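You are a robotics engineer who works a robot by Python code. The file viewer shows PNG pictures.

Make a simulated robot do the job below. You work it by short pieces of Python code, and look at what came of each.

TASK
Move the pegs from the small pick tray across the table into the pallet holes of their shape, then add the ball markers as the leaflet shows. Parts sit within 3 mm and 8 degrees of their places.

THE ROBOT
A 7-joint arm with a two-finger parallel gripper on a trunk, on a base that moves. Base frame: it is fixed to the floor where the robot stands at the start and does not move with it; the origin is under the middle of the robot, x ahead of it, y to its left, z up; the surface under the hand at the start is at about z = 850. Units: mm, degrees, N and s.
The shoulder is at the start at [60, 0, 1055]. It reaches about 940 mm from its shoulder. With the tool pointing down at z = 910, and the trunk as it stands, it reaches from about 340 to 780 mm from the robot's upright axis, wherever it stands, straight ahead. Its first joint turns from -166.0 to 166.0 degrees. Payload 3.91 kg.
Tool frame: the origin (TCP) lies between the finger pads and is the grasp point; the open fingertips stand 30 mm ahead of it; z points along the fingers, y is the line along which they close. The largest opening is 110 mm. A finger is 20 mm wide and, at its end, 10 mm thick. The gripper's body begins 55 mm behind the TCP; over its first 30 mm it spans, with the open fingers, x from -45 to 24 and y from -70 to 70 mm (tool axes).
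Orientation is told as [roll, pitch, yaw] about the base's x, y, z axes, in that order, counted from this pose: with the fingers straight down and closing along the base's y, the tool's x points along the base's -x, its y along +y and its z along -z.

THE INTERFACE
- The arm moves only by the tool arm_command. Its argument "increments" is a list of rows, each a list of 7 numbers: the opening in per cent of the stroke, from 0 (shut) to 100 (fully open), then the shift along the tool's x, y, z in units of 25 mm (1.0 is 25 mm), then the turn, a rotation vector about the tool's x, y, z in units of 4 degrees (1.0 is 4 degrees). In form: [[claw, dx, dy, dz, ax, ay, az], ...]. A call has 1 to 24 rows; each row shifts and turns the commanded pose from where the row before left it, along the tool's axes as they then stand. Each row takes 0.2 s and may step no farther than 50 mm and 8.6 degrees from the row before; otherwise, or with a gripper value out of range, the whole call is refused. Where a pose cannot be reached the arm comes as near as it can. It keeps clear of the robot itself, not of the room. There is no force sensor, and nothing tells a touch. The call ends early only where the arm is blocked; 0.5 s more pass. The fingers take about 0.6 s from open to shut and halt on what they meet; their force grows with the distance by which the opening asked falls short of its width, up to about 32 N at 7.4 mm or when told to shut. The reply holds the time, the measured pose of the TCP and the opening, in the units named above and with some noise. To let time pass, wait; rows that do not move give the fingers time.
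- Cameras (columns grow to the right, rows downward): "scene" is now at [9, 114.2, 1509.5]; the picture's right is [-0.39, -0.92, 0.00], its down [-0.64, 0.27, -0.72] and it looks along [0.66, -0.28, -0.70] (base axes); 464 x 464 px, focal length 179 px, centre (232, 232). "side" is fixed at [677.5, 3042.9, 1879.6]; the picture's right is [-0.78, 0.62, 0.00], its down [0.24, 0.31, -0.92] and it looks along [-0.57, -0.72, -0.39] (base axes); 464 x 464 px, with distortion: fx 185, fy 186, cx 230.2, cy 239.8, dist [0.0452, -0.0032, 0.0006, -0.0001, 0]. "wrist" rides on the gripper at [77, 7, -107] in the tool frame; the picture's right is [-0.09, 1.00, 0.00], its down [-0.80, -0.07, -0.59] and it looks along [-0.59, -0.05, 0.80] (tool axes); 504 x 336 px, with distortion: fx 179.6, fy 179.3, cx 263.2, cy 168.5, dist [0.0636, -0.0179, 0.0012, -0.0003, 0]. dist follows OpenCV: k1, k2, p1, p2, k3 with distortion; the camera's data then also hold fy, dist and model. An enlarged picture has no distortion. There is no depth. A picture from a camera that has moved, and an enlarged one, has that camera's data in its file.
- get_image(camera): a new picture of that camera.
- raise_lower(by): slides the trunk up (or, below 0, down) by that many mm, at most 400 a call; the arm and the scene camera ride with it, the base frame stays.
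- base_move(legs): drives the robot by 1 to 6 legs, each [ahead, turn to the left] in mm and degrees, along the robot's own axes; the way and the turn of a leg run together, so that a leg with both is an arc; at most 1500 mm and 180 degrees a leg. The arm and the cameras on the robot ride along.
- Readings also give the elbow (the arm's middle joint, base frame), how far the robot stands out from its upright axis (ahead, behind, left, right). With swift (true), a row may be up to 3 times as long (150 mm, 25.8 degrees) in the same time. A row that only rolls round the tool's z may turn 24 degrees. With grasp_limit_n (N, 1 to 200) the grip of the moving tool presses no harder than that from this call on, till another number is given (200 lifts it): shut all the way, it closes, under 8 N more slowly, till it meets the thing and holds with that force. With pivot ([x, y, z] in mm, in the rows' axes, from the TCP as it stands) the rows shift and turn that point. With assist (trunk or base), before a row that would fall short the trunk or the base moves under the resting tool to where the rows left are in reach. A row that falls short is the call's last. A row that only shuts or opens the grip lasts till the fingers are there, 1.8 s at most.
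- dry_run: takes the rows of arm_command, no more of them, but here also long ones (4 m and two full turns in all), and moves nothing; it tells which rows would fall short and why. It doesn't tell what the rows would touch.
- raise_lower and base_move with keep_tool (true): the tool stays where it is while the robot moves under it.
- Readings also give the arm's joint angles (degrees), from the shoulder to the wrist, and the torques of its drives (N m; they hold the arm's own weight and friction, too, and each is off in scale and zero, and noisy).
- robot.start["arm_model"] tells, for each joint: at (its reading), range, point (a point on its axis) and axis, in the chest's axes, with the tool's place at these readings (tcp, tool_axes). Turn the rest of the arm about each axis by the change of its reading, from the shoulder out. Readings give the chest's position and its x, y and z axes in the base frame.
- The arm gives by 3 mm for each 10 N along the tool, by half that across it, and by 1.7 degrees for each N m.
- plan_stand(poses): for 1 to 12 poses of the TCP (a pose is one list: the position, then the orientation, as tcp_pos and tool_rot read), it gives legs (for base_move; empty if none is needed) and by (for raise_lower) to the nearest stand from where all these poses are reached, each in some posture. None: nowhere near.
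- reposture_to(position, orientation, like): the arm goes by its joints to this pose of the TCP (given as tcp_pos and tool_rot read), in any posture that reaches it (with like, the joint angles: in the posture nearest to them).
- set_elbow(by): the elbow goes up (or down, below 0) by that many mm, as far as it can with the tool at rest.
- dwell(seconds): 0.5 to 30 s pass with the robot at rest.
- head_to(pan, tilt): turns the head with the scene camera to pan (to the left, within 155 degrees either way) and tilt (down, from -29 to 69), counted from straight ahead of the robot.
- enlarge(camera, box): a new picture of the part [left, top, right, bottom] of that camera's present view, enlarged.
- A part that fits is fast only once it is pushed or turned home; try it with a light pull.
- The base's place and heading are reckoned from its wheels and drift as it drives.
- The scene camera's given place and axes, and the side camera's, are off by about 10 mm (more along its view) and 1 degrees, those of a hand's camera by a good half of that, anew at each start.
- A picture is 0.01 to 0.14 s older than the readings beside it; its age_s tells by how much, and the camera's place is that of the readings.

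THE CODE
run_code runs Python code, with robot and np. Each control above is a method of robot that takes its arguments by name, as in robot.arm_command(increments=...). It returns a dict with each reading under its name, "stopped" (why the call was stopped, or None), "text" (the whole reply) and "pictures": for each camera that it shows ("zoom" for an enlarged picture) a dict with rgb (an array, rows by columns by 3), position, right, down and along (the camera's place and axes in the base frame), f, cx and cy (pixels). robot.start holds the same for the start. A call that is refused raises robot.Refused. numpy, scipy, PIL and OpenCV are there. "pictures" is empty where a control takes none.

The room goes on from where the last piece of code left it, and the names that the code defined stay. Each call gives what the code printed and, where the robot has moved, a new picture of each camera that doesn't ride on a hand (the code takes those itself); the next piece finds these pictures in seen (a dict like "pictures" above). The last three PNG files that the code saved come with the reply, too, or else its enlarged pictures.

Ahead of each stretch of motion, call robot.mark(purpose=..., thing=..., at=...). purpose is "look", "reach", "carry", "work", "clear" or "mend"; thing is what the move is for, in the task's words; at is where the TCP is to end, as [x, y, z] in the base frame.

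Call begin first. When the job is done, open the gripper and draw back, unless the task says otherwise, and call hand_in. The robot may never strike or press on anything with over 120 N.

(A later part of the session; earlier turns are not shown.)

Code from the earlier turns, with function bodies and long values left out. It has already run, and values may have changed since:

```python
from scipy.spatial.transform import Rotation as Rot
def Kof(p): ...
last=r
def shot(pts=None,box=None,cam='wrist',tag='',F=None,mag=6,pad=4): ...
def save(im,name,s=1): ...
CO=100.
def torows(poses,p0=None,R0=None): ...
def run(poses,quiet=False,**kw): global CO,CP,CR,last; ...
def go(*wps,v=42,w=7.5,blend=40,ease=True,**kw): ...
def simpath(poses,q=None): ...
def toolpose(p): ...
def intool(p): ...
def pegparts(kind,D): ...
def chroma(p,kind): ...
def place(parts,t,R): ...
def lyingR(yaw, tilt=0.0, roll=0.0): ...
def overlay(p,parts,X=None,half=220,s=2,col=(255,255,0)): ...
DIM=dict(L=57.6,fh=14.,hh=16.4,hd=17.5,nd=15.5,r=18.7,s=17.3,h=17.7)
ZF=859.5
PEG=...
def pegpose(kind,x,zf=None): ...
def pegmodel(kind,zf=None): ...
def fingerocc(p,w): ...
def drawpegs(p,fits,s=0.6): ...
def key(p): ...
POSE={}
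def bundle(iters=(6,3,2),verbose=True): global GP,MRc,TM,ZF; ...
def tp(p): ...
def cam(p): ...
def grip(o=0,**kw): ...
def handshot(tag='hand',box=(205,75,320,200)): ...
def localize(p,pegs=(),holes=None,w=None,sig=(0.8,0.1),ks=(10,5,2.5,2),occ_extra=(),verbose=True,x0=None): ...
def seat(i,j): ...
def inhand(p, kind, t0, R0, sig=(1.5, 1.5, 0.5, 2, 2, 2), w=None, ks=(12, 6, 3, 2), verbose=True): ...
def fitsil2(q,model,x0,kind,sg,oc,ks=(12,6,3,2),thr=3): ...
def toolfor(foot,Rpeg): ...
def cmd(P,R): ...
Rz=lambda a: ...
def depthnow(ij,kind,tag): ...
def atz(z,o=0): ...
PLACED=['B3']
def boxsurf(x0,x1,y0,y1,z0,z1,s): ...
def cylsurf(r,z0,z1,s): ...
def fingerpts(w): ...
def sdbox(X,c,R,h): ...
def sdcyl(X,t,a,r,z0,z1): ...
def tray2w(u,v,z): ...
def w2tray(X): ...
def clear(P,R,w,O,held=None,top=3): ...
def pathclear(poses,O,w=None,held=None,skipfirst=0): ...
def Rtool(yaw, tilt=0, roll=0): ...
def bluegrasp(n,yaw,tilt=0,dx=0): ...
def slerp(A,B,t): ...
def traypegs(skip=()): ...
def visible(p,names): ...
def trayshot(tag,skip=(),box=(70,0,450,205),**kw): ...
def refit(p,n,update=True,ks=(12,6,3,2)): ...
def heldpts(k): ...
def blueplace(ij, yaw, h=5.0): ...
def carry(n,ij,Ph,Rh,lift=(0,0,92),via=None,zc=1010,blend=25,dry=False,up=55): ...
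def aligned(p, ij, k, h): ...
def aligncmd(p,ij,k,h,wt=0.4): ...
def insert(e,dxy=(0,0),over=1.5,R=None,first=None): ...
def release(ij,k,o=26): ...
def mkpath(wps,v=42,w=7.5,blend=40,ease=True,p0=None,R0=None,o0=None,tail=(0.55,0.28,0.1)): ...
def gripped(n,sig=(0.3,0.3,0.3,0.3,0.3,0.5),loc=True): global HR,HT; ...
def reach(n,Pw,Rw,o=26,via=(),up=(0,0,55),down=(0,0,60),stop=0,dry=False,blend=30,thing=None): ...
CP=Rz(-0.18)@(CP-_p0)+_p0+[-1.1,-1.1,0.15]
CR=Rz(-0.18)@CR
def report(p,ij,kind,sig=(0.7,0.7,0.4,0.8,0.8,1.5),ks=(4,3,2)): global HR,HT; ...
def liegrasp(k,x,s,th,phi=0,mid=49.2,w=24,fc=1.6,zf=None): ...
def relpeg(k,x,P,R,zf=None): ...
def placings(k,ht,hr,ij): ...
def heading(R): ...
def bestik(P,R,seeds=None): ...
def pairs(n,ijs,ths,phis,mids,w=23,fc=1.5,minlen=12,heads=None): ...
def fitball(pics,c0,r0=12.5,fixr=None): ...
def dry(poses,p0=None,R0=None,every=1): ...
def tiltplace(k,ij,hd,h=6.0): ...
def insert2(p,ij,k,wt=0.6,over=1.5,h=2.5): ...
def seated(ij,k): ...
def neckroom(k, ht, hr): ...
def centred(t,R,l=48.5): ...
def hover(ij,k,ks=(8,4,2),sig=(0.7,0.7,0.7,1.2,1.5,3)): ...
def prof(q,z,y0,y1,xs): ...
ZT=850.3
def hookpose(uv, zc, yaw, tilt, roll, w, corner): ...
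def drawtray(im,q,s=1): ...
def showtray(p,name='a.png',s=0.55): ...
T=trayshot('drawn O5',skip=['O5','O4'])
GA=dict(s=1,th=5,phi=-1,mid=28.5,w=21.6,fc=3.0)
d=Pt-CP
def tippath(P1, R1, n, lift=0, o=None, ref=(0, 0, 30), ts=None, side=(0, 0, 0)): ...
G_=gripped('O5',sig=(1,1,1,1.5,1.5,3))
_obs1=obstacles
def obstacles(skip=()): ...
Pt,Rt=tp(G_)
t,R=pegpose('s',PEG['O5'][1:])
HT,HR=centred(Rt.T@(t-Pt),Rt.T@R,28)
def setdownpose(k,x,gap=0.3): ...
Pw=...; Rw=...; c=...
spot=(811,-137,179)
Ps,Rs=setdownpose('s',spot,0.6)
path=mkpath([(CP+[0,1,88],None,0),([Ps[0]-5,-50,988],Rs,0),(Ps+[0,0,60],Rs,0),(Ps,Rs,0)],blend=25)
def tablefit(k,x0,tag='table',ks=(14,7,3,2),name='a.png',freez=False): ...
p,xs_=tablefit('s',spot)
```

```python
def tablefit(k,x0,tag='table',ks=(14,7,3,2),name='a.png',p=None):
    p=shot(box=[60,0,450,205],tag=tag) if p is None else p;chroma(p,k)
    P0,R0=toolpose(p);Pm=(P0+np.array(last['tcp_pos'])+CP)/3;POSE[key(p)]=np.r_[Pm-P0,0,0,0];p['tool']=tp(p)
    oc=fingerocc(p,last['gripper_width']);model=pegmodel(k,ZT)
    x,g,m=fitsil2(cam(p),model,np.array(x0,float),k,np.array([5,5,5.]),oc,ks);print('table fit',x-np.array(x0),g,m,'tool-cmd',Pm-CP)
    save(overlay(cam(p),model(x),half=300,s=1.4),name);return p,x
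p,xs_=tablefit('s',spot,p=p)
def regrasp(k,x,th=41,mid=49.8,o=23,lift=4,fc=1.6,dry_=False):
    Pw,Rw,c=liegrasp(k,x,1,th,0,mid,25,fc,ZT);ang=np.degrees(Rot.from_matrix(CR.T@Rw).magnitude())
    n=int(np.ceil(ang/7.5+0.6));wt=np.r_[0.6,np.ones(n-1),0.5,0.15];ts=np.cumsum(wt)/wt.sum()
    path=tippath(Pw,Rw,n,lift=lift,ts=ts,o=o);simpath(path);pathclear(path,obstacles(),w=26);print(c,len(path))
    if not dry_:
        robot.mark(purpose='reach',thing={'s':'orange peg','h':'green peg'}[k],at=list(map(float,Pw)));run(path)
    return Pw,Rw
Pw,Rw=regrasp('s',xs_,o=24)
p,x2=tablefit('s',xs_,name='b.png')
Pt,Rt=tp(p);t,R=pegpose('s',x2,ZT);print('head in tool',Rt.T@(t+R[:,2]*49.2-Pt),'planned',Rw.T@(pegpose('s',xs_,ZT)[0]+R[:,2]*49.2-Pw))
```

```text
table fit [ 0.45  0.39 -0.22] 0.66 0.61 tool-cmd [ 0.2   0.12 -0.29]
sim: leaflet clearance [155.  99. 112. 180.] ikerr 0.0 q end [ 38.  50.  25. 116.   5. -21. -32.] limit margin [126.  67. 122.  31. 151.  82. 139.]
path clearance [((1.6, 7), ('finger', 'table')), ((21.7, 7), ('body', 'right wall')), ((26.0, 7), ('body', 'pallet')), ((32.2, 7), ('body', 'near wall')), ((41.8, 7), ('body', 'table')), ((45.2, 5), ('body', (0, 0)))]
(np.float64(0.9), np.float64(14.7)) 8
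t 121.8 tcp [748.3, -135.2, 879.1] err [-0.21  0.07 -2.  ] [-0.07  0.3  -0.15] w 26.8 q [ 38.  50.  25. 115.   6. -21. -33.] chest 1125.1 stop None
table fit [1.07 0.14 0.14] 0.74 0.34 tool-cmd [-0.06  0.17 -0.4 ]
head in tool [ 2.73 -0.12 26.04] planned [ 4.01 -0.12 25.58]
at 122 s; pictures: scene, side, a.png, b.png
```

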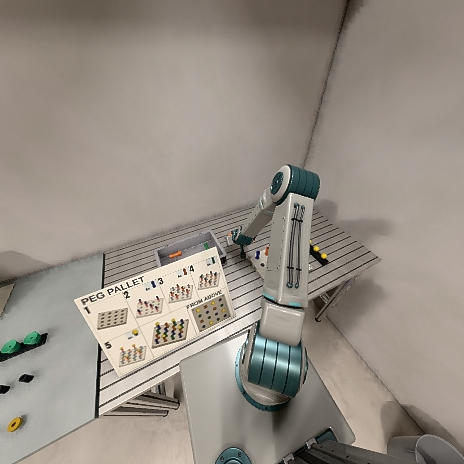

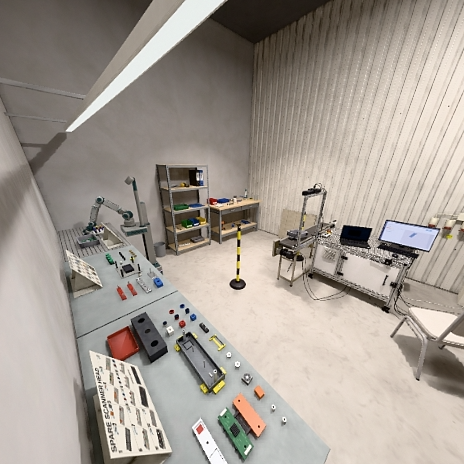

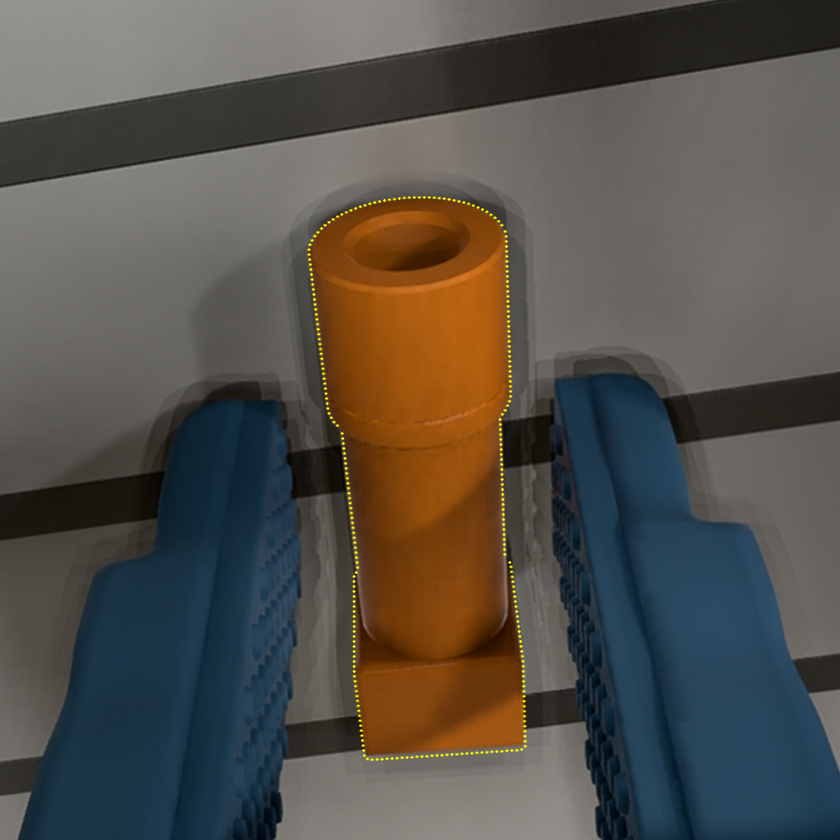

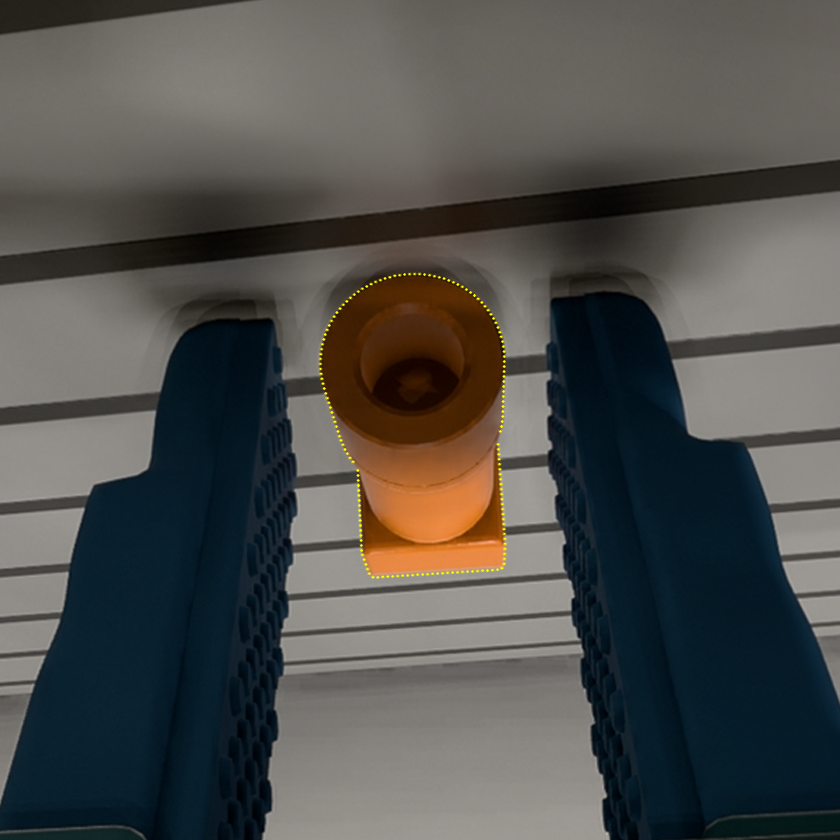

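```python
def tablegrip(k,x,p):
    global HT,HR
    Pt,Rt=tp(p);t,R=pegpose(k,x,ZT);grip(0)
    g=shot(box=[200,90,330,205],tag='regrip');HT,HR=inhand(g,k,*centred(Rt.T@(t-Pt),Rt.T@R),sig=(0.6,0.6,0.6,1,1,2.5),ks=(10,5,3,2))
    save(overlay(intool(g),place(pegparts(k,DIM),HT,HR),half=200,s=1.8),'a.png')
tablegrip('s',x2,p)
Ph,Rh=tiltplace('s',(2,0),3)
kw=dict(lift=(0,-5,45),via=[([680,-175,1003],0.45)],up=62)
PLACED.remove('O5')
path=carry('O5',(2,0),Ph,Rh,dry=True,**kw);dry(path)
```

```text
t 122.4 tcp [748.7, -135.8, 878.5] err [ 0.19 -0.53 -2.6 ] [-0.08 -0.1  -0.05] w 16.9 q [ 38.  50.  26. 116.   6. -22. -33.] chest 1125.1 stop None
inhand d [ 0.02  0.01 -0.42 -0.58  0.52 -0.64] 0.92 0.17 foot [-34.65  -0.33  58.67] axis [ 75.3    0.49 -65.8 ]
heading 4 seated clearance [(11.5, 'body', (0, 0)), (19.7, 'body', (0, 1))]
sim: leaflet clearance [168. 100. 106. 149.] ikerr 0.0 q end [ 11.  49. -14.  99. -11.  77. -22.] limit margin [125.  69. 121.  31. 150.  33. 138.]
path clearance [((8.7, 16), ('peg', 'pallet')), ((14.5, 10), ('peg', (0, 0))), ((28.4, 16), ('peg', (3, 0))), ((30.6, 16), ('peg', 'table')), ((32.1, 16), ('body', (0, 0))), ((33.2, 16), ('finger', (1, 1)))]
18
dry: every row is in reach
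at 122 s; pictures: scene, side, a.png
```

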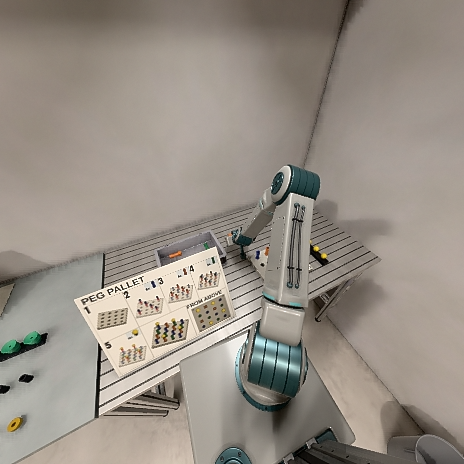

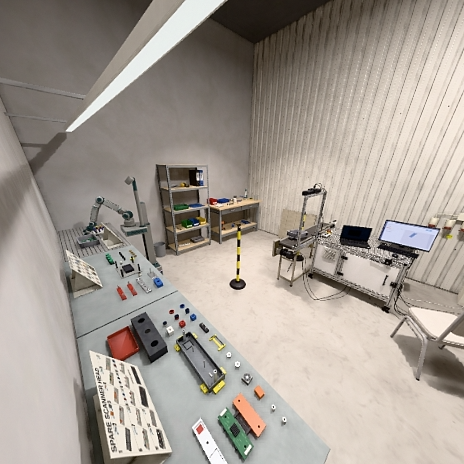

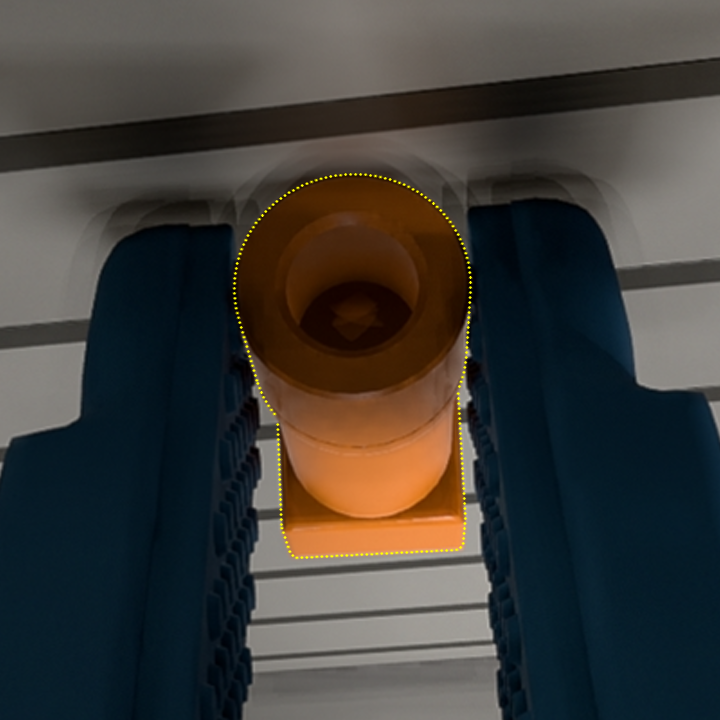

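```python
kw=dict(lift=(0,-5,45),via=[([680,-175,1010],0.45)],up=65)
carry('O5',(2,0),Ph,Rh,**kw)
p,e,Rp,yw=hover((2,0),'s')
```

```text
sim: leaflet clearance [169. 100. 106. 148.] ikerr 0.0 q end [ 11.  49. -14.  99. -11.  77. -22.] limit margin [125.  69. 121.  31. 150.  33. 138.]
path clearance [((8.7, 16), ('peg', 'pallet')), ((19.4, 10), ('peg', (0, 0))), ((28.4, 16), ('peg', (3, 0))), ((30.6, 16), ('peg', 'table')), ((32.1, 16), ('body', (0, 0))), ((33.2, 16), ('finger', (1, 1)))]
18
t 126.5 tcp [527.4, -204.7, 941.0] err [ 0.74 -0.24 -0.64] [ 0.17  0.17 -0.11] w 16.9 q [ 13.  49. -12.  99. -12.  77. -21.] chest 1125.1 stop None
localize [ 0.85  0.68 -0.49  0.03 -0.04  0.06] n 158 inl 1.0 med 0.12 | tool-cmd [0.56 0.08 0.13] [-0.02  0.14 -0.13]
inhand d [-0.   -0.    0.09  0.2  -0.34  0.25] 0.89 0.22 foot [-34.77  -0.16  58.39] axis [ 75.69   0.14 -65.35]
foot - hole [0.68 0.3  6.27] lean deg [-0.19 -0.21] yaw 0.12
at 126 s; pictures: scene, side, b.png
```

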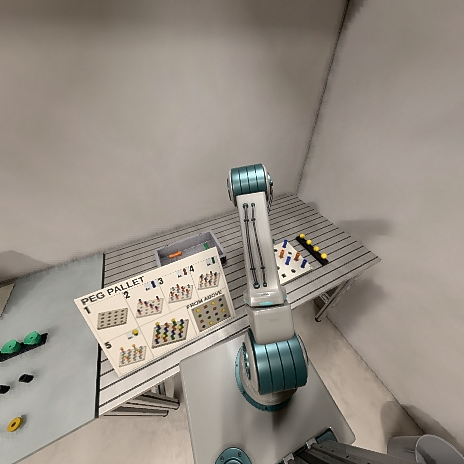

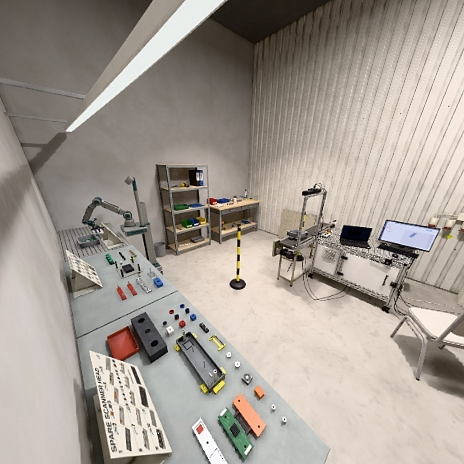

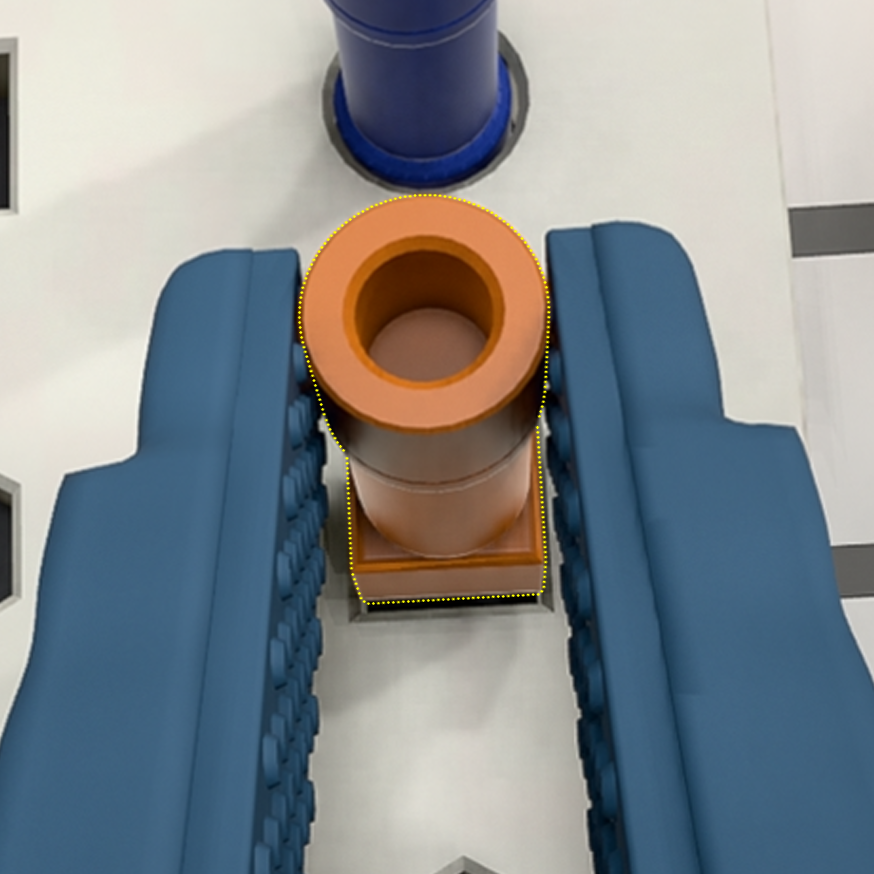

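```python
insert2(p,(2,0),'s',over=1.2)
p,e=seated((2,0),'s')
assert e[2]<-10
release((2,0),'s',24)
def endgrasp(k,x,yaw_hint,dx=0,fc=2.5,tilt=0):
    t,Rp=pegpose(k,x);a=Rp[:,2];ya=np.degrees(np.arctan2(a[1],a[0]))-90
    if abs((ya-yaw_hint+180)%360-180)>90:ya+=180
    R=Rtool(ya,tilt);c=t+a*DIM['L']/2;c[2]=ZF+fc+10*abs(np.sin(np.radians(tilt)))
    return c-R@[dx,0,30],R
Pw,Rw=endgrasp('s',PEG['O4'][1:],0,dx=-1);print(clear(Pw,Rw,68,obstacles(['floor','table']),top=4))
reach('O4',Pw,Rw,o=62,via=[([700,-70,1005],0.6)],up=(0,0,50),down=(0,0,95),stop=24)
T=trayshot('hover O4',skip=['O4']);refit(T,'O4');showtray(T)
```

```text
t 127.8 tcp [526.4, -204.7, 924.1] err [-0.02 -0.16  0.65] [-0.17  0.23  0.01] w 16.9 q [ 13.  51. -12.  99. -12.  76. -20.] chest 1125.1 stop None
localize [ 0.86  0.   -0.67  0.03  0.03 -0.01] n 160 inl 0.99 med 0.11 | tool-cmd [0.59 0.27 1.23] [-0.24  0.07 -0.02]
in foot - hole (if not slipped) [  0.34  -0.08 -10.77] [0.11, -18.97, -0.99, -5.0, -0.23, 0.67, 0.0]
t 128.4 tcp [526.4, -204.7, 924.0] err [-0.02 -0.16  0.55] [-0.16  0.13  0.01] w 26.0 q [ 13.  51. -12.  99. -12.  76. -20.] chest 1125.0 stop None
[(5.2, 'finger', 'O4'), (7.7, 'finger', 'far wall'), (20.9, 'finger', 'left wall'), (22.6, 'body', 'far wall')]
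sim: leaflet clearance [143. 102. 128. 105.] ikerr 0.0 q end [-17.  53.  -2.  79.   2.  48.  12.] limit margin [147.  65. 135.  48. 152.  35. 151.]
path clearance [((4.3, 0), ('finger', (2, 0))), ((7.7, 14), ('finger', 'far wall')), ((10.3, 16), ('finger', 'O4')), ((20.0, 0), ('body', (0, 0))), ((20.8, 14), ('finger', 'left wall')), ((23.8, 0), ('finger', (1, 1)))]
17
t 132.1 tcp [774.3, 171.5, 915.5] err [-0.25 -0.08 -0.35] [ 0.09  0.3  -0.03] w 68.0 q [-17.  53.  -1.  79.   2.  48.  13.] chest 1125.1 stop None
seen ['G3']
localize [ 0.58 -0.63 -0.2  -0.01 -0.02  0.04] n 138 inl 0.97 med 0.47 | tool-cmd [-0.3  -1.49  0.48] [-0.07  0.33 -0.1 ]
refit O4 [ 1.1  -1.17 -0.5 ] 0.86 0.37
at 132 s; pictures: scene, side, b.png, a.png
```

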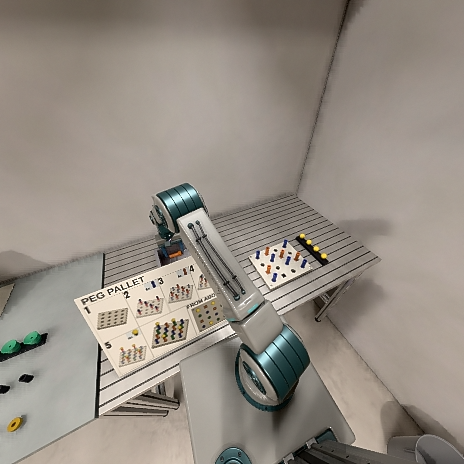

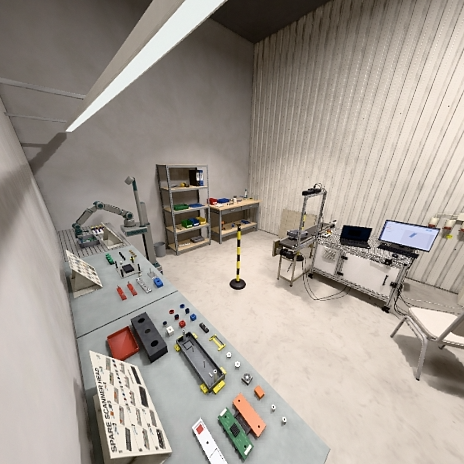

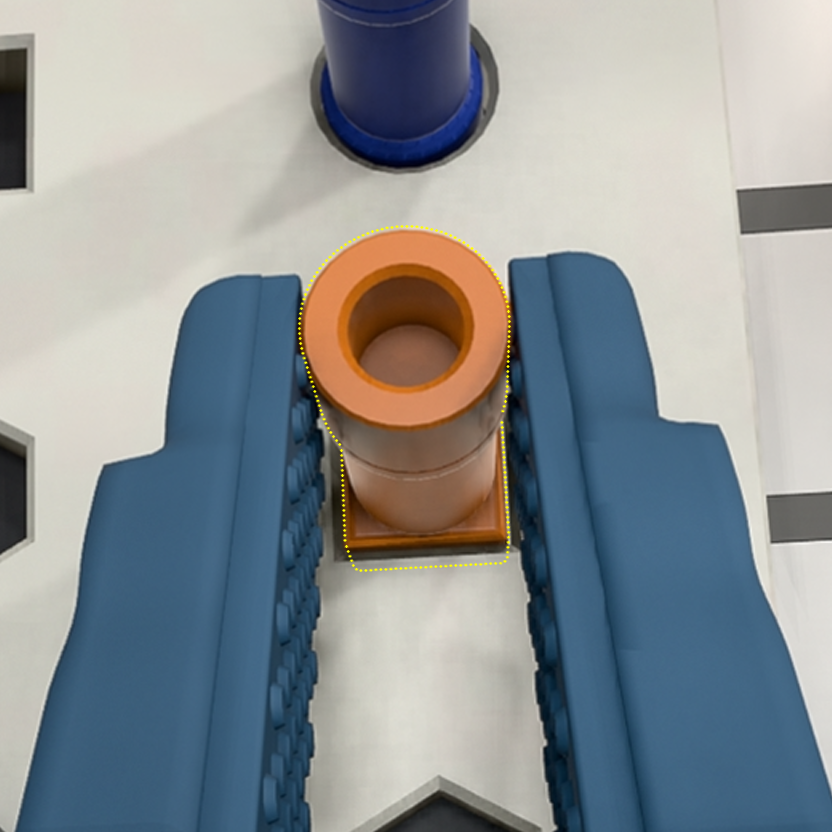

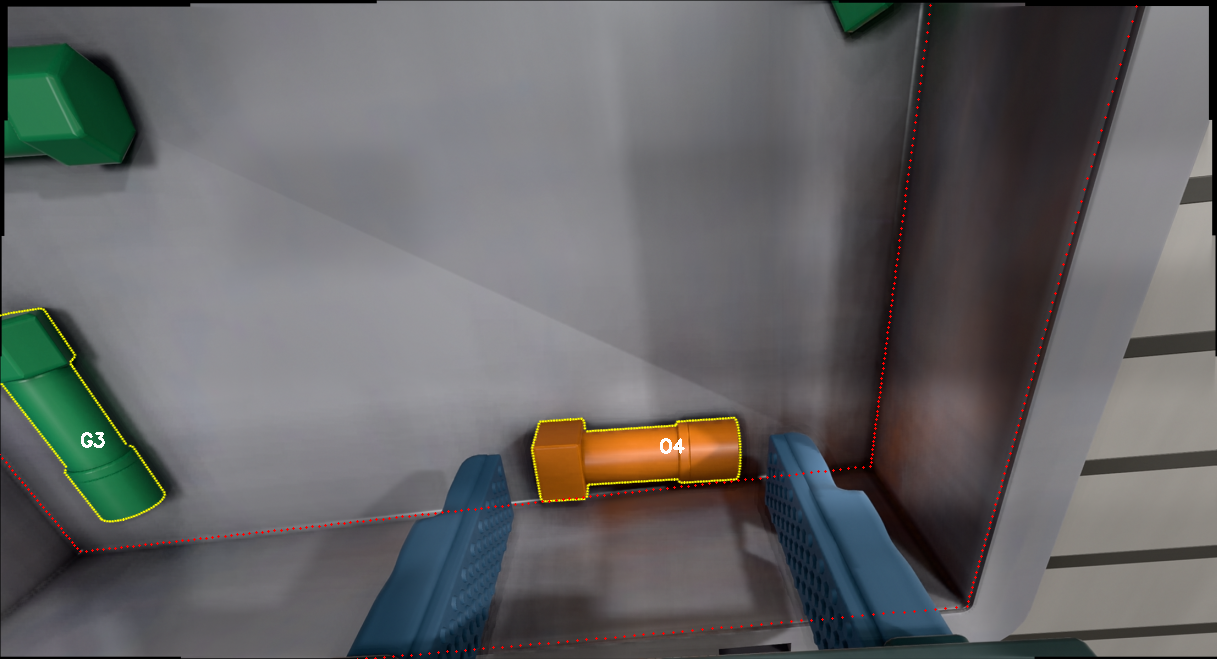

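```python
Pt,Rt=tp(T);Pw,Rw=endgrasp('s',PEG['O4'][1:],0,dx=-1)
go((Pw-0.6*(Pt-CP)+[0,0,0.3],Rw,CO),v=14);grip(0)
def endgripped(n):
    global HT,HR
    k=PEG[n][0];p=trayshot('grip '+n,skip=[n]);Pt,Rt=tp(p);t,R=pegpose(k,PEG[n][1:]);t,R=Rt.T@(t-Pt),Rt.T@R
    t[1]=-0.1-R[1,2]*DIM['L']/2
    HT,HR=inhand(p,k,t,R,sig=(0.3,1,1,1.5,0.5,1.5),ks=(10,5,2));save(overlay(intool(p),place(pegparts(k,DIM),HT,HR),half=300,s=1.3),'a.png');print('prior',t)
    return p
G_=endgripped('O4')
spot=(735,-318,93.3)
Ps,Rs=setdownpose('s',spot,0.6)
path=mkpath([(CP+[-3,0,88],None,0),([Ps[0]+5,-70,985],slerp(CR,Rs,0.6),0),(Ps+[0,10,60],Rs,0),(Ps,Rs,0)],blend=25);q=simpath(path);pathclear(path[:-1],obstacles(['O4']),w=57,held=heldpts('s'),skipfirst=1)
Pw,Rw,c=liegrasp('s',spot,1,41,0,49.8,25,1.6,ZT);print(c,clear(Pw,Rw,25,obstacles(['O4','table']),top=3))
q=simpath(mkpath([(Pw,Rw,23)],p0=Ps,R0=Rs),q)
ht,hr=relpeg('s',spot,Pw,Rw,ZT);Pp,Rp,_=min(placings('s',ht,hr,(3,1)),key=lambda o:abs(heading(o[1])+87));print(clear(Pp,Rp,25,obstacles(),top=2))
q=simpath(mkpath([(Pw+[0,0,80],slerp(Rw,Rp,0.15),0),(Pp+[0,0,75],Rp,0),(Pp,Rp,0)],p0=Pw,R0=Rw),q)
```

```text
t 133.1 tcp [775.9, 170.9, 891.4] err [-0.18 -0.42 -0.46] [-0.11  0.3  -0.03] w 68.0 q [-17.  55.  -1.  79.   2.  46.  13.] chest 1125.1 stop None
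t 134.0 tcp [775.7, 170.5, 891.4] err [-0.38 -0.82 -0.46] [-0.01  0.4  -0.23] w 57.3 q [-17.  55.  -1.  79.   2.  46.  13.] chest 1125.1 stop None
seen ['G3']
localize [ 0.04 -0.59  0.94 -0.04 -0.02 -0.01] n 73 inl 0.97 med 0.12 | tool-cmd [-1.36 -0.96  0.28] [-0.08  0.36 -0.08]
inhand d [ 0.2  -0.47  0.12 -0.02 -0.44  1.32] 0.93 0.28 foot [ -1.88 -28.75  23.36] axis [  0.11 100.     0.66]
prior [ -2.36 -28.86  23.94]
sim: leaflet clearance [140. 100. 144.  99.] ikerr 0.0 q end [ 28.  56.  -1.  78.   2.  45. -33.] limit margin [136.  62. 145.  53. 162.  62. 139.]
path clearance [((4.5, 16), ('peg', 'table')), ((6.4, 16), ('finger', 'table')), ((7.4, 1), ('finger', 'far wall')), ((7.6, 1), ('peg', 'far wall')), ((26.3, 9), ('finger', 'right wall')), ((26.6, 1), ('finger', 'left wall'))]
(np.float64(0.9), np.float64(14.7)) [(33.0, 'body', 'right wall'), (55.9, 'body', 'pallet'), (64.2, 'body', (0, 0))]
sim: leaflet clearance [ 40.  24. 172. 230.] ikerr 0.0 q end [-24.  73. -57.  94.  30.  26.  61.] limit margin [137.  45.  90.  50. 134.  73. 111.]
[(10.2, 'body', (3, 3)), (14.8, 'body', (2, 3))]
sim: leaflet clearance [ 66.  40. 173. 188.] ikerr 0.0 q end [ 37.  54. -28. 100.  38.  85.  -1.] limit margin [127.  49.  91.  44. 126.  26. 114.]
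at 134 s; pictures: scene, side, a.png
```

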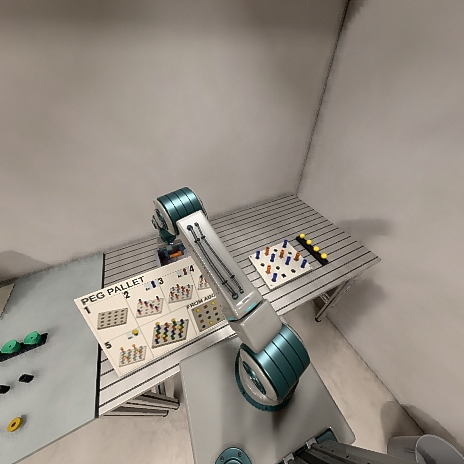

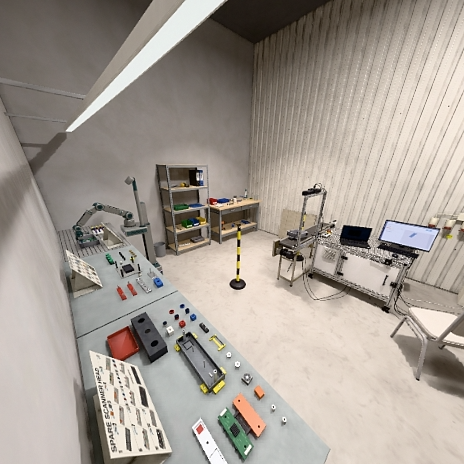

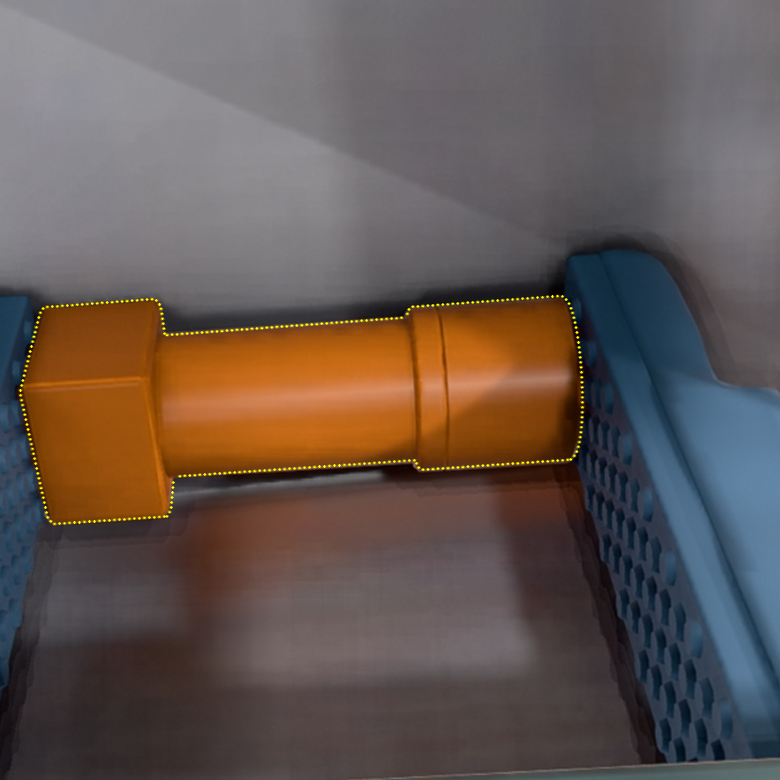

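```python
def yawregrasp_path(k,x,P0,R0,o0,th=41,mid=49.8,fc=1.6,stop=0,o=24):
    Pw,Rw,c=liegrasp(k,x,1,th,0,mid,25,fc,ZT);ref=np.array([0,0,30.]);a=P0+R0@ref;b=Pw+Rw@ref
    def pose(pt,t):R=slerp(R0,Rw,t);return pt-R@ref,R
    wps=[(*pose(a+[0,0,26],0.03),o0),(*pose(a*0.6+b*0.4+[0,0,32],0.45),o0*0.5+o*0.5),(*pose(b+[0,0,24],0.93),o),(*pose(b+[0,0,stop],1),o)]
    return mkpath(wps,v=16,w=8.3,blend=6,p0=P0,R0=R0,o0=o0,tail=(0.6,0.2)),Pw,Rw
for spot in [(811,-140,179),(811,-150,170)]:
    Ps,Rs=setdownpose('s',spot,0.6)
    path=mkpath([(CP+[-3,0,88],None,0),([Ps[0]-5,-50,988],slerp(CR,Rs,0.8),0),(Ps+[0,5,60],Rs,0),(Ps,Rs,0)],blend=25,w=8.3);q=simpath(path);print(len(path));pathclear(path[:-1],obstacles(['O4']),w=57,held=heldpts('s'),skipfirst=1)
    p2,Pw,Rw=yawregrasp_path('s',spot,Ps,Rs,62);q=simpath(p2,q);print(len(p2))
    O=obstacles(['O4']);tt,RR=pegpose('s',spot,ZT);O['laid']=lambda X:np.minimum(sdbox(X,tt+RR[:,2]*6.8,RR,np.array([8.85,8.85,6.8])),sdcyl(X,tt,RR[:,2],8.9,0,57.5))
    pathclear(p2,O,skipfirst=1)
    ht,hr=relpeg('s',spot,Pw,Rw,ZT);Pp,Rp,_=min(placings('s',ht,hr,(3,1)),key=lambda o:abs(heading(o[1])-3));print(clear(Pp,Rp,25,obstacles(),top=2))
    q=simpath(mkpath([(Pw+[0,0,80],slerp(Rw,Rp,0.15),0),(Pp+[0,0,75],Rp,0),(Pp,Rp,0)],p0=Pw,R0=Rw),q)
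```

```text
sim: leaflet clearance [141. 101. 176. 138.] ikerr 0.0 q end [ 24.  57.  17.  79. -18.  47. -91.] limit margin [140.  61. 129.  62. 146.  61.  81.]
17
path clearance [((4.7, 15), ('peg', 'table')), ((6.7, 15), ('finger', 'table')), ((7.6, 1), ('finger', 'far wall')), ((7.6, 1), ('peg', 'far wall')), ((23.1, 11), ('peg', 'right wall')), ((23.9, 11), ('finger', 'right wall'))]
sim: leaflet clearance [158. 110. 115. 182.] ikerr 0.0 q end [ 46.  54.  34. 115.  18. -22. -51.] limit margin [118.  62. 113.  32. 146.  67.  81.]
16
path clearance [((1.6, 15), ('finger', 'table')), ((4.0, 14), ('finger', 'laid')), ((20.3, 12), ('body', (0, 0))), ((23.5, 15), ('body', 'pallet')), ((25.4, 15), ('body', 'right wall')), ((34.2, 15), ('body', 'near wall'))]
[(9.5, 'body', (1, 1)), (18.0, 'body', (1, 2))]
sim: leaflet clearance [140. 105. 112. 147.] ikerr 0.0 q end [  5.  55. -32. 102.  -3.  70. -37.] limit margin [122.  63. 112.  33. 129.  40. 119.]
sim: leaflet clearance [140. 100. 176. 137.] ikerr 0.0 q end [ 23.  57.  15.  78. -16.  47. -84.] limit margin [140.  61. 131.  62. 148.  61.  88.]
17
path clearance [((4.5, 15), ('peg', 'table')), ((6.5, 15), ('finger', 'table')), ((7.4, 1), ('finger', 'far wall')), ((7.6, 1), ('peg', 'far wall')), ((21.7, 11), ('finger', 'right wall')), ((23.1, 11), ('peg', 'right wall'))]
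sim: leaflet clearance [157.  86. 100. 171.] ikerr 0.0 q end [ 36.  50.  26. 116.  21. -26. -39.] limit margin [128.  62. 121.  31. 143.  67.  89.]
16
path clearance [((1.6, 15), ('finger', 'table')), ((4.0, 14), ('finger', 'laid')), ((16.4, 15), ('body', 'right wall')), ((31.0, 11), ('body', (0, 0))), ((36.9, 15), ('body', 'near wall')), ((40.7, 15), ('body', 'pallet'))]
[(9.5, 'body', (1, 1)), (18.0, 'body', (1, 2))]
sim: leaflet clearance [131.  85.  97. 136.] ikerr 0.0 q end [  3.  56. -36. 102.   0.  70. -40.] limit margin [131.  62. 108.  32. 126.  40. 127.]
at 134 s; pictures: none, as the robot has not moved
```

```python
spot=(811,-143,176)
Ps,Rs=setdownpose('s',spot,0.5)
path=mkpath([(CP+[-3,0,88],None,0),([Ps[0]-5,-50,990],slerp(CR,Rs,0.8),0),(Ps+[0,5,60],Rs,0),(Ps,Rs,0)],blend=25,w=8.3)
robot.mark(purpose='carry',thing='orange peg',at=list(map(float,Ps)));run(path)
robot.mark(purpose='clear',thing='orange peg',at=list(map(float,Ps)));grip(60)
PLACED.append('O4')
p,xs_=tablefit('s',spot)
assert np.abs(xs_-spot).max()<3
p2,Pw,Rw=yawregrasp_path('s',xs_,CP,CR,CO);simpath(p2);pathclear(p2,obstacles())
robot.mark(purpose='reach',thing='orange peg',at=list(map(float,Pw)));run(p2)
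p,x2=tablefit('s',xs_,name='b.png')
Pt,Rt=tp(p);t,R=pegpose('s',x2,ZT);print('head in tool',Rt.T@(t+R[:,2]*49.2-Pt),'planned',Rw.T@(pegpose('s',xs_,ZT)[0]+R[:,2]*49.2-Pw))
```

```text
t 137.9 tcp [782.1, -143.6, 881.5] err [-0.22 -0.35 -1.69] [ 0.04  0.02 -0.04] w 57.3 q [ 24.  57.  16.  79. -18.  47. -88.] chest 1125.1 stop None
t 138.4 tcp [782.3, -143.7, 881.3] err [-0.02 -0.45 -1.89] [ 0.04  0.02 -0.04] w 66.2 q [ 24.  57.  16.  78. -18.  47. -88.] chest 1125.1 stop None
table fit [ 0.26 -1.01 -0.38] 0.58 0.84 tool-cmd [-0.03 -0.69 -0.61]
sim: leaflet clearance [158. 101. 109. 178.] ikerr 0.0 q end [ 42.  52.  31. 116.  19. -24. -46.] limit margin [122.  62. 116.  31. 145.  67.  84.]
path clearance [((1.6, 15), ('finger', 'table')), ((22.1, 15), ('body', 'right wall')), ((24.1, 11), ('body', (0, 0))), ((28.9, 15), ('body', 'pallet')), ((34.2, 15), ('body', 'near wall')), ((41.8, 15), ('body', 'table'))]
t 142.1 tcp [748.9, -140.0, 881.4] err [ 0.42 -0.79  0.3 ] [-0.14  0.11  0.05] w 26.8 q [ 43.  53.  32. 116.  20. -24. -48.] chest 1124.7 stop None
table fit [ 0.08 -0.1  -0.13] 0.66 0.67 tool-cmd [-0.03 -0.44 -0.21]
head in tool [ 3.83  0.49 25.47] planned [ 4.01  0.12 25.58]
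at 142 s; pictures: scene, side, a.png, b.png
```

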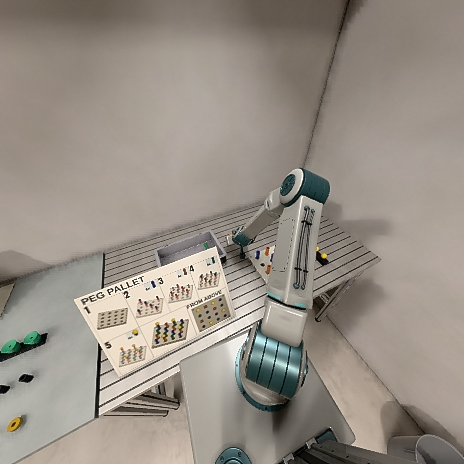

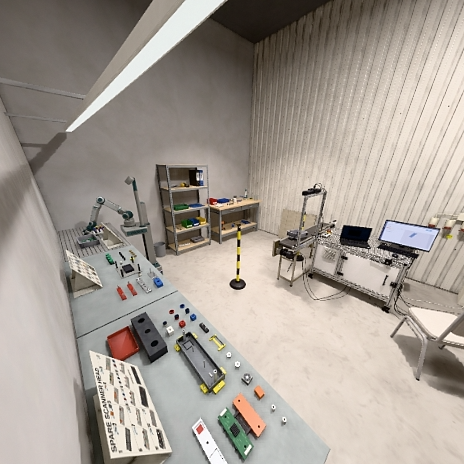

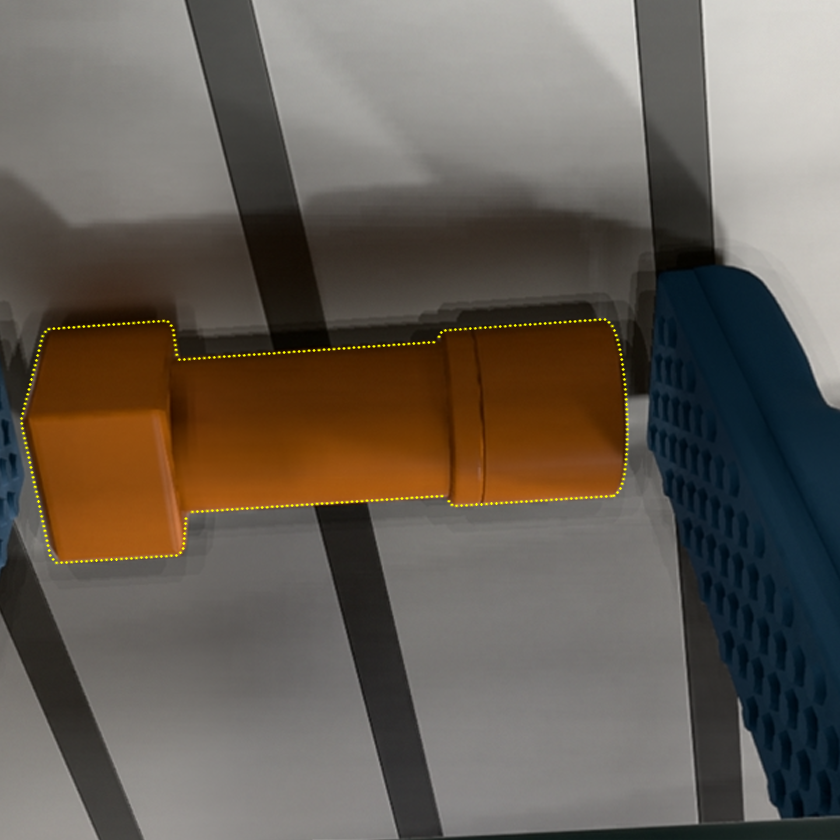

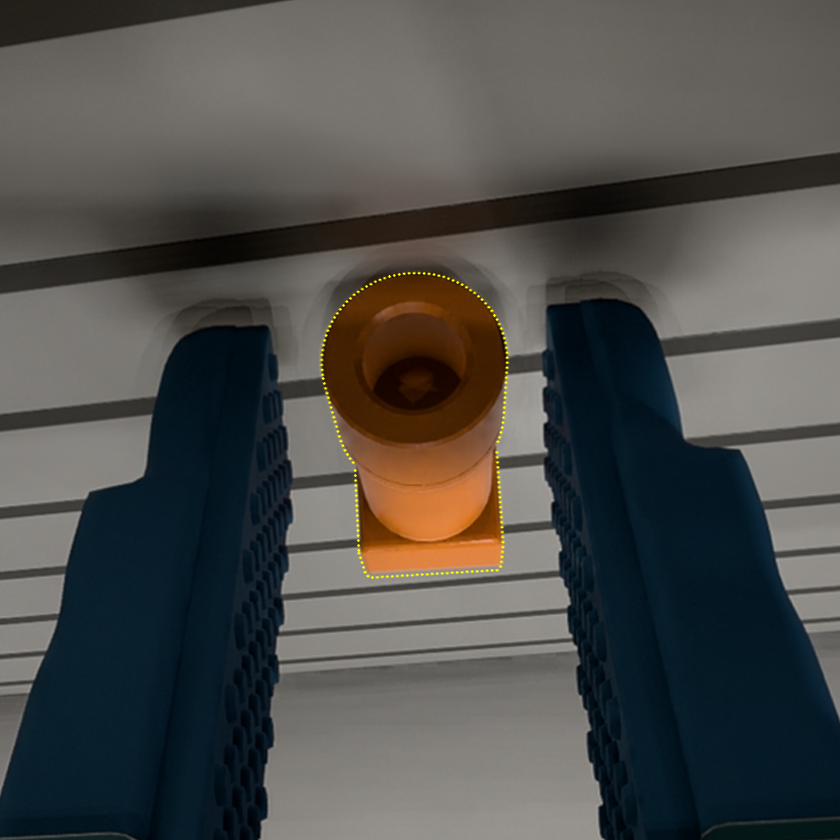

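```python
tablegrip('s',x2,p)
Ph,Rh=tiltplace('s',(3,1),3)
kw=dict(lift=(0,0,50),via=[([665,-185,1015],0.45)],up=68)
PLACED.remove('O4')
path=carry('O4',(3,1),Ph,Rh,dry=True,**kw)
r=robot.dry_run(increments=torows(path));print(r['text']);assert 'every row' in r['text']
carry('O4',(3,1),Ph,Rh,**kw)
p,e,Rp,yw=hover((3,1),'s')
```

```text
t 142.7 tcp [749.1, -140.1, 881.3] err [ 0.62 -0.89  0.2 ] [-0.14  0.11  0.05] w 17.1 q [ 43.  53.  32. 116.  20. -24. -48.] chest 1124.7 stop None
inhand d [-0.03  0.07 -0.59  0.44  0.45  1.21] 0.9 0.11 foot [-33.46   0.59  58.46] axis [ 74.9   -1.29 -66.25]
heading 3 seated clearance [(10.9, 'body', (1, 1)), (17.7, 'body', (1, 2))]
sim: leaflet clearance [152.  98.  98. 143.] ikerr 0.0 q end [  5.  52. -33. 102.  -3.  71. -36.] limit margin [121.  66. 112.  30. 129.  38. 120.]
path clearance [((8.7, 16), ('peg', 'pallet')), ((24.4, 9), ('peg', (0, 0))), ((24.9, 11), ('peg', (1, 1))), ((26.9, 16), ('finger', (3, 0))), ((30.7, 16), ('peg', 'table')), ((31.3, 10), ('peg', (0, 1)))]
18
every row is in reach
sim: leaflet clearance [152.  98.  98. 143.] ikerr 0.0 q end [  5.  52. -33. 102.  -3.  71. -36.] limit margin [121.  66. 112.  30. 129.  38. 120.]
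path clearance [((8.7, 16), ('peg', 'pallet')), ((24.4, 9), ('peg', (0, 0))), ((24.9, 11), ('peg', (1, 1))), ((26.9, 16), ('finger', (3, 0))), ((30.7, 16), ('peg', 'table')), ((31.3, 10), ('peg', (0, 1)))]
18
t 146.8 tcp [485.5, -260.5, 939.4] err [ 1.08  0.95 -1.34] [ 0.2   0.2  -0.26] w 17.1 q [  6.  52. -32. 102.  -4.  71. -35.] chest 1125.2 stop None
localize [ 1.8   0.9  -0.36  0.02 -0.04  0.07] n 44 inl 0.84 med 0.12 | tool-cmd [1.26 0.47 0.13] [ 0.14  0.06 -0.13]
inhand d [-0.02  0.02  0.09 -0.2  -0.29  0.61] 0.85 0.21 foot [-33.55   0.45  58.23] axis [ 75.24  -0.95 -65.86]
foot - hole [1.43 0.55 6.24] lean deg [-0.24  0.04] yaw 0.48
at 147 s; pictures: scene, side, a.png, b.png
```

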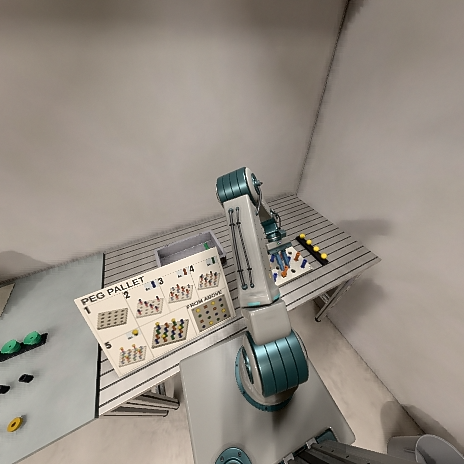

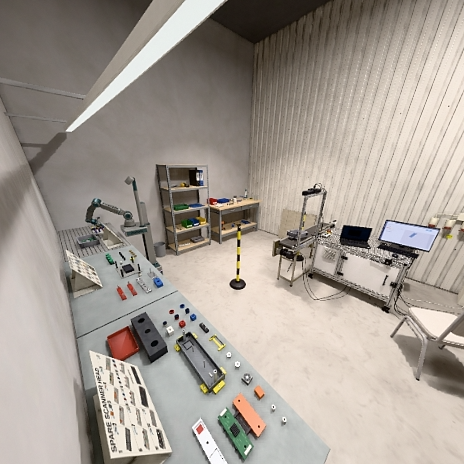

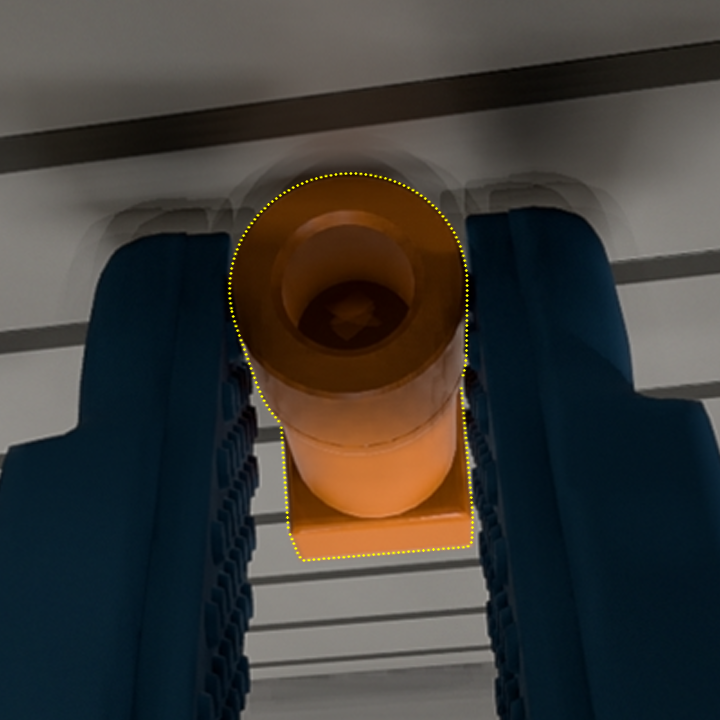

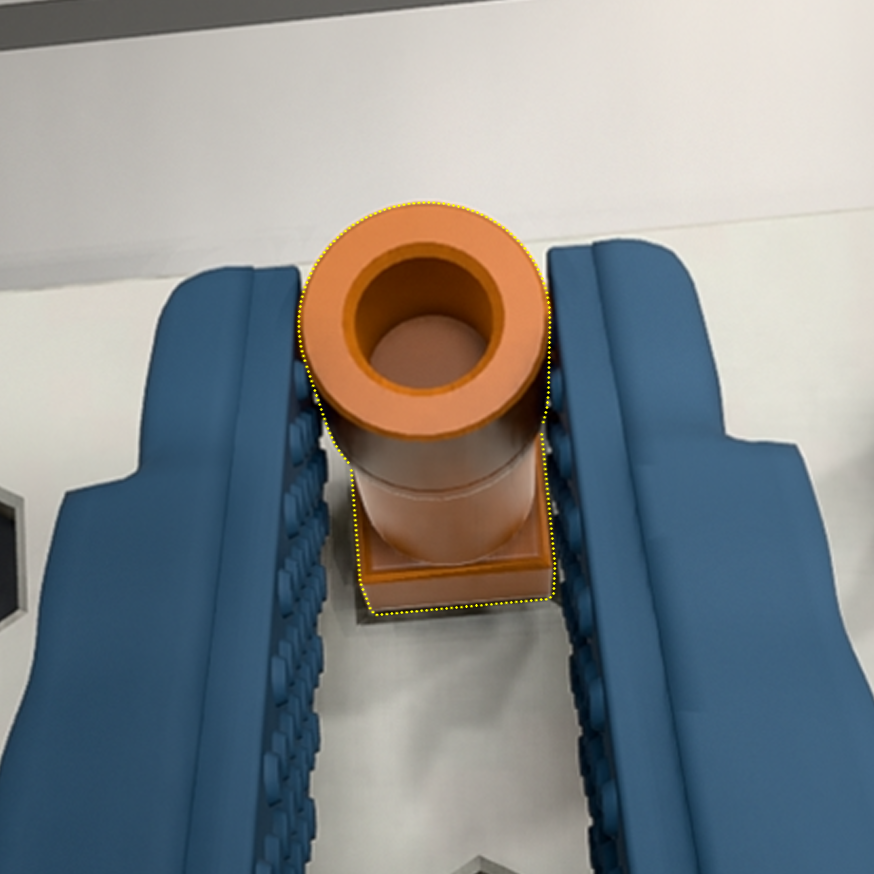

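```python
Pa,Ra=aligncmd(p,(3,1),'s',3.0,0.7);run([(Pa,Ra,0)])
p,e,Rp,yw=hover((3,1),'s',ks=(4,2))
assert np.hypot(*e[:2])<1.0
insert(e,-0.6*e[:2],over=1.2)
p,e=seated((3,1),'s')
assert e[2]<-10
release((3,1),'s',24)
```

```text
t 147.3 tcp [485.0, -261.8, 937.7] err [1.35 0.28 0.25] [ 0.1  -0.14 -0.11] w 17.1 q [  6.  52. -31. 102.  -4.  71. -35.] chest 1125.2 stop None
localize [ 1.76  1.49 -0.22  0.02 -0.03 -0.01] n 52 inl 0.9 med 0.16 | tool-cmd [0.54 0.29 0.3 ] [ 0.08 -0.1  -0.17]
inhand d [ 0.11  0.    0.28 -0.02  0.13 -0.58] 0.92 0.24 foot [-33.34   0.44  58.05] axis [ 75.09  -0.91 -66.04]
foot - hole [-0.17 -0.1   3.43] lean deg [-0.02  0.08] yaw -0.61
t 148.4 tcp [484.1, -262.2, 924.4] err [ 0.35 -0.18  2.28] [ 0.09  0.16 -0.21] w 17.1 q [  7.  54. -31. 102.  -3.  70. -35.] chest 1125.4 stop None
localize [ 1.17  1.2   0.48  0.01 -0.01  0.01] n 53 inl 0.91 med 0.11 | tool-cmd [0.95 0.25 2.35] [ 0.08  0.15 -0.12]
in foot - hole (if not slipped) [ 0.07 -0.1  -9.75] [0.85, -16.35, -1.94, -4.25, 0.1, -0.31, 0.12]
Traceback (most recent call last):
  File "code78", line 7, in <module>
    assert e[2]<-10
           ^^^^^^^^
AssertionError
at 148 s; pictures: scene, side, b.png
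```

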